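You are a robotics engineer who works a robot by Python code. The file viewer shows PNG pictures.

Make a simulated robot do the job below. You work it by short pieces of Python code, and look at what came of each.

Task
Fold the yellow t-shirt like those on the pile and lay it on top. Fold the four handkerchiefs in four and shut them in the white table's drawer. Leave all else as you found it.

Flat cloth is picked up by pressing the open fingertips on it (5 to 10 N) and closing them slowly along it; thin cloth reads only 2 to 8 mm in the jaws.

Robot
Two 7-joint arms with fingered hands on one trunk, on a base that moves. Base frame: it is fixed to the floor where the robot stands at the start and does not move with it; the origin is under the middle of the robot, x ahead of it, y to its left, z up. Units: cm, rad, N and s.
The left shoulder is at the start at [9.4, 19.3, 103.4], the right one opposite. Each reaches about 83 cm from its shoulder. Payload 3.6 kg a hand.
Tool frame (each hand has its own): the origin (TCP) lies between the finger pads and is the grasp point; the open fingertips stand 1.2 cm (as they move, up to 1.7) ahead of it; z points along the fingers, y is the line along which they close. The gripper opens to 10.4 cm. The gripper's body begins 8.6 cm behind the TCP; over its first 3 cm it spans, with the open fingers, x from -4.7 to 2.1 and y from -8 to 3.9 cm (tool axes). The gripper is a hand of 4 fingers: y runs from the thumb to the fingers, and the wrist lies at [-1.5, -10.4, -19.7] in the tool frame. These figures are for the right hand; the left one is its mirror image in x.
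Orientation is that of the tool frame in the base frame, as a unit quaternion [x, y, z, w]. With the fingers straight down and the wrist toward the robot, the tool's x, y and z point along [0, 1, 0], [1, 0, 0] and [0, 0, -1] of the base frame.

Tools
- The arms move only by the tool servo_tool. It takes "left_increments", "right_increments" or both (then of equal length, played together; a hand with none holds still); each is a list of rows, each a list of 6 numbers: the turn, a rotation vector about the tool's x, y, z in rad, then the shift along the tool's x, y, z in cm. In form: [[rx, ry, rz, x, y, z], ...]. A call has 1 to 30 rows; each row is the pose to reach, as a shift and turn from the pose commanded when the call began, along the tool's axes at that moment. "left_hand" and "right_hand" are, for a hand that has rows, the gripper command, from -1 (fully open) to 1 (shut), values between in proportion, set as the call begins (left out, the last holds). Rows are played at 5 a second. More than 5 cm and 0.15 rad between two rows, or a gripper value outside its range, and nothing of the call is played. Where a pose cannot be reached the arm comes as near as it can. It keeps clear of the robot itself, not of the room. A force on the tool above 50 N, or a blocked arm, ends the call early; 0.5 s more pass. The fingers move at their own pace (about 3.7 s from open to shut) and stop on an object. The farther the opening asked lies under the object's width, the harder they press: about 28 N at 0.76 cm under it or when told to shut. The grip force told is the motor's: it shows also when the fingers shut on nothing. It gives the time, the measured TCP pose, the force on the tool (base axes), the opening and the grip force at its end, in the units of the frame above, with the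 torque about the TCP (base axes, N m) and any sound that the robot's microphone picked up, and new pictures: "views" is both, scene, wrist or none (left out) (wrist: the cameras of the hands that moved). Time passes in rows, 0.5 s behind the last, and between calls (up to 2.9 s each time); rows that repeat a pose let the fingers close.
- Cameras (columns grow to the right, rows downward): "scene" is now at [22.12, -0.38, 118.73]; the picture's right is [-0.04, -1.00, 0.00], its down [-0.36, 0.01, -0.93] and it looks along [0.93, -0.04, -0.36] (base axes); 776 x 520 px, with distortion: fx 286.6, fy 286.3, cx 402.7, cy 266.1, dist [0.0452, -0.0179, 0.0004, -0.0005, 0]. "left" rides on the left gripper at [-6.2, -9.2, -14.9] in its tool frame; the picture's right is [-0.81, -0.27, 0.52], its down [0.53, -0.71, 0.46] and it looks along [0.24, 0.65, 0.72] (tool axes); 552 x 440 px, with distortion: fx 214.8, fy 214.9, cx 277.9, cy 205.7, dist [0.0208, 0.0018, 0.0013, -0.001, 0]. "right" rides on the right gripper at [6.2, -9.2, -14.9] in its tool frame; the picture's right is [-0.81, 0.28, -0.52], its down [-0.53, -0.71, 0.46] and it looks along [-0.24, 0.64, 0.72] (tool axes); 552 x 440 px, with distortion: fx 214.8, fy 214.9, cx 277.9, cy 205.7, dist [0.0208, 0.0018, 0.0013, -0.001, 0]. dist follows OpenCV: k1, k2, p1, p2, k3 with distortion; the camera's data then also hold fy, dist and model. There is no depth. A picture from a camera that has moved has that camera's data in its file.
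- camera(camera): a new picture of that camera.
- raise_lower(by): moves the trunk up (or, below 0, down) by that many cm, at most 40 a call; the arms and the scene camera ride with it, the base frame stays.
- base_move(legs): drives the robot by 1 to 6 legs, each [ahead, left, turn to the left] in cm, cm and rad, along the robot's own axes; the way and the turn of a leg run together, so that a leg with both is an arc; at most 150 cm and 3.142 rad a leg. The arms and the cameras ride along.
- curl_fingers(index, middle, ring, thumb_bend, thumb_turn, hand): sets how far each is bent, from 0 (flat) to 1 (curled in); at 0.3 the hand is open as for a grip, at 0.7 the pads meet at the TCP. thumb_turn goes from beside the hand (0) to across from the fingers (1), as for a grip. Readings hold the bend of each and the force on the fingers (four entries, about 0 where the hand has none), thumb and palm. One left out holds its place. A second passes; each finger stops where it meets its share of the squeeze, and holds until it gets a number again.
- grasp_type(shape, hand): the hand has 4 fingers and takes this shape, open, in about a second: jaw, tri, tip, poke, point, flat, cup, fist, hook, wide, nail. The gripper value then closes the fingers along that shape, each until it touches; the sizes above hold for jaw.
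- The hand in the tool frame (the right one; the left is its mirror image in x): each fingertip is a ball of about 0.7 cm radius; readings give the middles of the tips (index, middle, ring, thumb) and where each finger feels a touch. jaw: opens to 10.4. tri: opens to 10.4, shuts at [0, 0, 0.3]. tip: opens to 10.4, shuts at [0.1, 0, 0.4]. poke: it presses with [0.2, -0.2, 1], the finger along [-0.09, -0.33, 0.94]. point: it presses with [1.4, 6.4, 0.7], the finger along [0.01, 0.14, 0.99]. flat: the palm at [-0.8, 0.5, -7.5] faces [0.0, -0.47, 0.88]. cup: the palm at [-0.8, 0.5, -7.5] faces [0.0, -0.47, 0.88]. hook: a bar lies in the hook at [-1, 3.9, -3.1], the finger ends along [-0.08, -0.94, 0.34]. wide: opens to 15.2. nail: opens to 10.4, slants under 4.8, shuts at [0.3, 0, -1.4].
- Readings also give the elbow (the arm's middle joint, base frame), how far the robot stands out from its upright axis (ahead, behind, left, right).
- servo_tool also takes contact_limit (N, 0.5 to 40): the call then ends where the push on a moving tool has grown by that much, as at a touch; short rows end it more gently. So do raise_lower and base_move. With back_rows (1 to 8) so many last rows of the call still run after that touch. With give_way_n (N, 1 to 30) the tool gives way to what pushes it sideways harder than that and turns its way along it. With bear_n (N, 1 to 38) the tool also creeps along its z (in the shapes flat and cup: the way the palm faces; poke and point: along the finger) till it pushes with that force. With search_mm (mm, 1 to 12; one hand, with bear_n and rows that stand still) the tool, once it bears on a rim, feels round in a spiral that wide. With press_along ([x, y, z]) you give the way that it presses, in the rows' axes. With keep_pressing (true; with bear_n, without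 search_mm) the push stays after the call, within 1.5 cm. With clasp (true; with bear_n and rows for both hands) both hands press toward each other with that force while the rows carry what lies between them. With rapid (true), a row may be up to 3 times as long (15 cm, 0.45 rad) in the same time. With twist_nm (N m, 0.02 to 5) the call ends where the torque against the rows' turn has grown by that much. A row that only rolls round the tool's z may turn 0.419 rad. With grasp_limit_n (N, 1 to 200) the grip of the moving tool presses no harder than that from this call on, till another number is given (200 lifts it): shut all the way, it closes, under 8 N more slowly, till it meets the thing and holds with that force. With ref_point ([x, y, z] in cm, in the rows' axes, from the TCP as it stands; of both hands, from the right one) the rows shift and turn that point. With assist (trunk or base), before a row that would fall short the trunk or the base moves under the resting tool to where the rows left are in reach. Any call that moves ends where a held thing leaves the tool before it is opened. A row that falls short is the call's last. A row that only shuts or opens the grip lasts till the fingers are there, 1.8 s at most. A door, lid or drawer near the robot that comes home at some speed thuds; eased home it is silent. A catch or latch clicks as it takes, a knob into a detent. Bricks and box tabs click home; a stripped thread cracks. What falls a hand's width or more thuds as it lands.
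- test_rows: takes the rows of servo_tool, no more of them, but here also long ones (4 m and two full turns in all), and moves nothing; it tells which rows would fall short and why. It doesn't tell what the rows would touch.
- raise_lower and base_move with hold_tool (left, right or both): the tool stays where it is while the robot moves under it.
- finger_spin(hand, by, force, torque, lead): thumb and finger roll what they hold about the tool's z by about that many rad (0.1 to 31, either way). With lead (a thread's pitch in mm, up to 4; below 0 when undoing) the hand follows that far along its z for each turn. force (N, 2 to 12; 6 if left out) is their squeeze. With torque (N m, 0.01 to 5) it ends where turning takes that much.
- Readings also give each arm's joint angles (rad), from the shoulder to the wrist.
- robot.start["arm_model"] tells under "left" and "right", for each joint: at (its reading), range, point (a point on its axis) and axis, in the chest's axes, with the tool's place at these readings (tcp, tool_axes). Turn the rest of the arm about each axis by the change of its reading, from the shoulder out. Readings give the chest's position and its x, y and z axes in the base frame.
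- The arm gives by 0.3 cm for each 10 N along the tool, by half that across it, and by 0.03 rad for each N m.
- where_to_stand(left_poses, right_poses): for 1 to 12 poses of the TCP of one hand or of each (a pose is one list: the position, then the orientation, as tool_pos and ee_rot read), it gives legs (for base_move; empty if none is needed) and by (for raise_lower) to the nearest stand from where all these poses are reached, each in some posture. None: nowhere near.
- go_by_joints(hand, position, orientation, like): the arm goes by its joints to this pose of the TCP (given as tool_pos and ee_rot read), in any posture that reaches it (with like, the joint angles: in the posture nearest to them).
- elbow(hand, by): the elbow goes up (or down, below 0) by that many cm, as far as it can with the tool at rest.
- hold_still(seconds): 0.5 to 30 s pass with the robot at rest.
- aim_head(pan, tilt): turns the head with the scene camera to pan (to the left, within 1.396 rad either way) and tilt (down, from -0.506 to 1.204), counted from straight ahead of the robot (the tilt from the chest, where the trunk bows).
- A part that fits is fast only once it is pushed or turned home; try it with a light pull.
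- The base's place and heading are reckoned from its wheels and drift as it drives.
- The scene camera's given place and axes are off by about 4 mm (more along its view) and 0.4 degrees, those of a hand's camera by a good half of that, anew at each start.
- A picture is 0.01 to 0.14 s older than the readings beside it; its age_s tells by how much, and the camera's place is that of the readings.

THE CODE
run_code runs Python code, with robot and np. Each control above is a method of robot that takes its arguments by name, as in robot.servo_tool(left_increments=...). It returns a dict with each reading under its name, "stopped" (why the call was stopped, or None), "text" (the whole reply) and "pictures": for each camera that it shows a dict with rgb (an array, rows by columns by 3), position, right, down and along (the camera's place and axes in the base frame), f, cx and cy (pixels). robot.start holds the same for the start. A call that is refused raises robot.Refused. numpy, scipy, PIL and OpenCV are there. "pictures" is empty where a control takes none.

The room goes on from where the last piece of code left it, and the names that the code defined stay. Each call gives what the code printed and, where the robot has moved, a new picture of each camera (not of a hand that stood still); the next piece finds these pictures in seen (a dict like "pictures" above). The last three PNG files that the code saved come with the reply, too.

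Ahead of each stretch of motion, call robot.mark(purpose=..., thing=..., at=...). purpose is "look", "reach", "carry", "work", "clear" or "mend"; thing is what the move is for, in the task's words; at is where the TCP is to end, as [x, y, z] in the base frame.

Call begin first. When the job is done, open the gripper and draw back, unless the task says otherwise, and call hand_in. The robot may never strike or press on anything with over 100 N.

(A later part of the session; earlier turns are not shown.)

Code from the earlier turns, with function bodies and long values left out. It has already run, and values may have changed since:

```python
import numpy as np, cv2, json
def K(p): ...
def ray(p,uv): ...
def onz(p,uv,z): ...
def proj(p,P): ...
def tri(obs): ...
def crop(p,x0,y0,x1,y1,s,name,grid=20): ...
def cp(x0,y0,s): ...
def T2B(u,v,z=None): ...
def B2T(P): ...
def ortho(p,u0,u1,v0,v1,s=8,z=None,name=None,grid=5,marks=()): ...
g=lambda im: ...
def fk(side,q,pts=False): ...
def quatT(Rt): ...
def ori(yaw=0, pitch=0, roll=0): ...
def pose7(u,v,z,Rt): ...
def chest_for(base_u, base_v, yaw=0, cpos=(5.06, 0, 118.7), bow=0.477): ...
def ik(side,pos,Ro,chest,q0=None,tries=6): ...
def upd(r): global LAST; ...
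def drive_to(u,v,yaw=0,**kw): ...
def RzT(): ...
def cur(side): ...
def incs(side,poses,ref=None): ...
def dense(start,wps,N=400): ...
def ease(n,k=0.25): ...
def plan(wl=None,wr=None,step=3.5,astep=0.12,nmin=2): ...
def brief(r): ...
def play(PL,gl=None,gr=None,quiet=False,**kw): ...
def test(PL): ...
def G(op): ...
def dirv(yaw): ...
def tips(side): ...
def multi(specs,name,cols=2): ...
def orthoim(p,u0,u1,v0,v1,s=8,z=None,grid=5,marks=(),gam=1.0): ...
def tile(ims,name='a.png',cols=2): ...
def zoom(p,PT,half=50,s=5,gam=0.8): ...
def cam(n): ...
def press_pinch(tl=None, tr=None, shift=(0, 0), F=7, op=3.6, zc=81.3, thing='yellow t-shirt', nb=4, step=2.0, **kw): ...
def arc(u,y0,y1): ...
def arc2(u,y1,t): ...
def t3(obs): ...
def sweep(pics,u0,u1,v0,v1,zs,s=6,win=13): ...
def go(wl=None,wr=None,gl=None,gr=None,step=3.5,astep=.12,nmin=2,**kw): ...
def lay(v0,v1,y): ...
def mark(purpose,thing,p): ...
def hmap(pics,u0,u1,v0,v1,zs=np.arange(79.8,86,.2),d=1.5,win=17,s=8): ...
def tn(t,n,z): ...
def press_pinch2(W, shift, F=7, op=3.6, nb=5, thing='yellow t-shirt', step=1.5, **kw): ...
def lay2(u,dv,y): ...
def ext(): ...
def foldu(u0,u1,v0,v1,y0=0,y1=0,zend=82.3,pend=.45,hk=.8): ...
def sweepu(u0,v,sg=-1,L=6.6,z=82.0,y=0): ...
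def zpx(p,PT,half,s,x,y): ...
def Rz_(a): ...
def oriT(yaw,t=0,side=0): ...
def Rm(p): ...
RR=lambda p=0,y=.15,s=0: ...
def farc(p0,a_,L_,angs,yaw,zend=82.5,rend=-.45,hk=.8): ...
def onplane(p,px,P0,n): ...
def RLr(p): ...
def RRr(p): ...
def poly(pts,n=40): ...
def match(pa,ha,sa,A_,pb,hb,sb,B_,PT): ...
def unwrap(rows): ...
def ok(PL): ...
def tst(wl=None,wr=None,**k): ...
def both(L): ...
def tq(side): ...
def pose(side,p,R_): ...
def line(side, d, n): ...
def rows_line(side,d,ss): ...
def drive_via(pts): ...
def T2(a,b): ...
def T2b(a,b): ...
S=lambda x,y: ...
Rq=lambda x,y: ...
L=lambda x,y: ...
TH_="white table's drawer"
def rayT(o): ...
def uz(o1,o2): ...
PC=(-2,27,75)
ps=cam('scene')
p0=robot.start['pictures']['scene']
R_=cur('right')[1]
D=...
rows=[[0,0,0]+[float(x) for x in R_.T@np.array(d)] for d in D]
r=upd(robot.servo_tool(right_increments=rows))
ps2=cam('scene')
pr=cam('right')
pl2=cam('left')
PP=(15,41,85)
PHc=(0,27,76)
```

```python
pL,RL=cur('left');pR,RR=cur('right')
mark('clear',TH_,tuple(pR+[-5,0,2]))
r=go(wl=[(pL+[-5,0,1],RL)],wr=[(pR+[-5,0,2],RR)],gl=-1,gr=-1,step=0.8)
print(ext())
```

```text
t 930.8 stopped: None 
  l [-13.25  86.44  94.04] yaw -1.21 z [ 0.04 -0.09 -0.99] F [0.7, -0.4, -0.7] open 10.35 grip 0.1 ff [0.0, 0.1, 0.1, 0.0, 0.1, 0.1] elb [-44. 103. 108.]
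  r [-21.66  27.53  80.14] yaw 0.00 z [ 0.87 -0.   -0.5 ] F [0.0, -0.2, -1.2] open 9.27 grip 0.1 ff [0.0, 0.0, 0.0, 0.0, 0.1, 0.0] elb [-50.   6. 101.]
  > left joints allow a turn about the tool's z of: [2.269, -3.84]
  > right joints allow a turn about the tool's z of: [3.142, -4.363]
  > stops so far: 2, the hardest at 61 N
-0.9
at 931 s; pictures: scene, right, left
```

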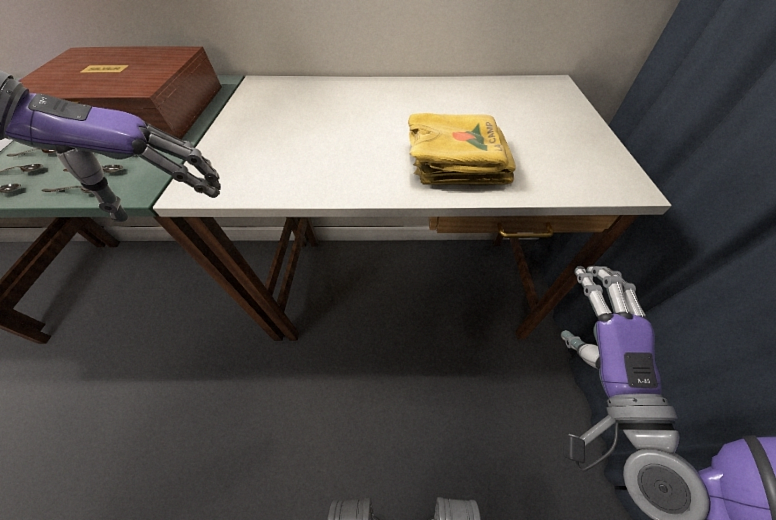

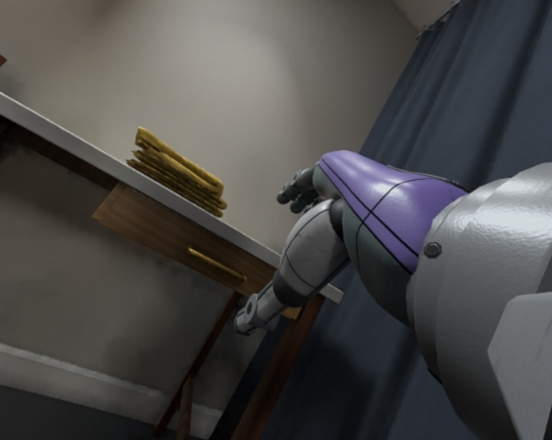

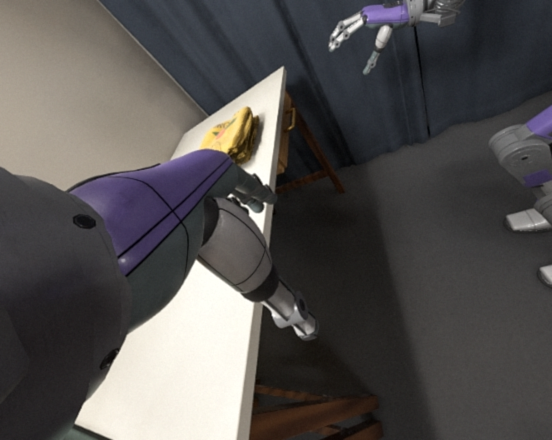

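Request:
hand_in()

```text
Handed in.
```

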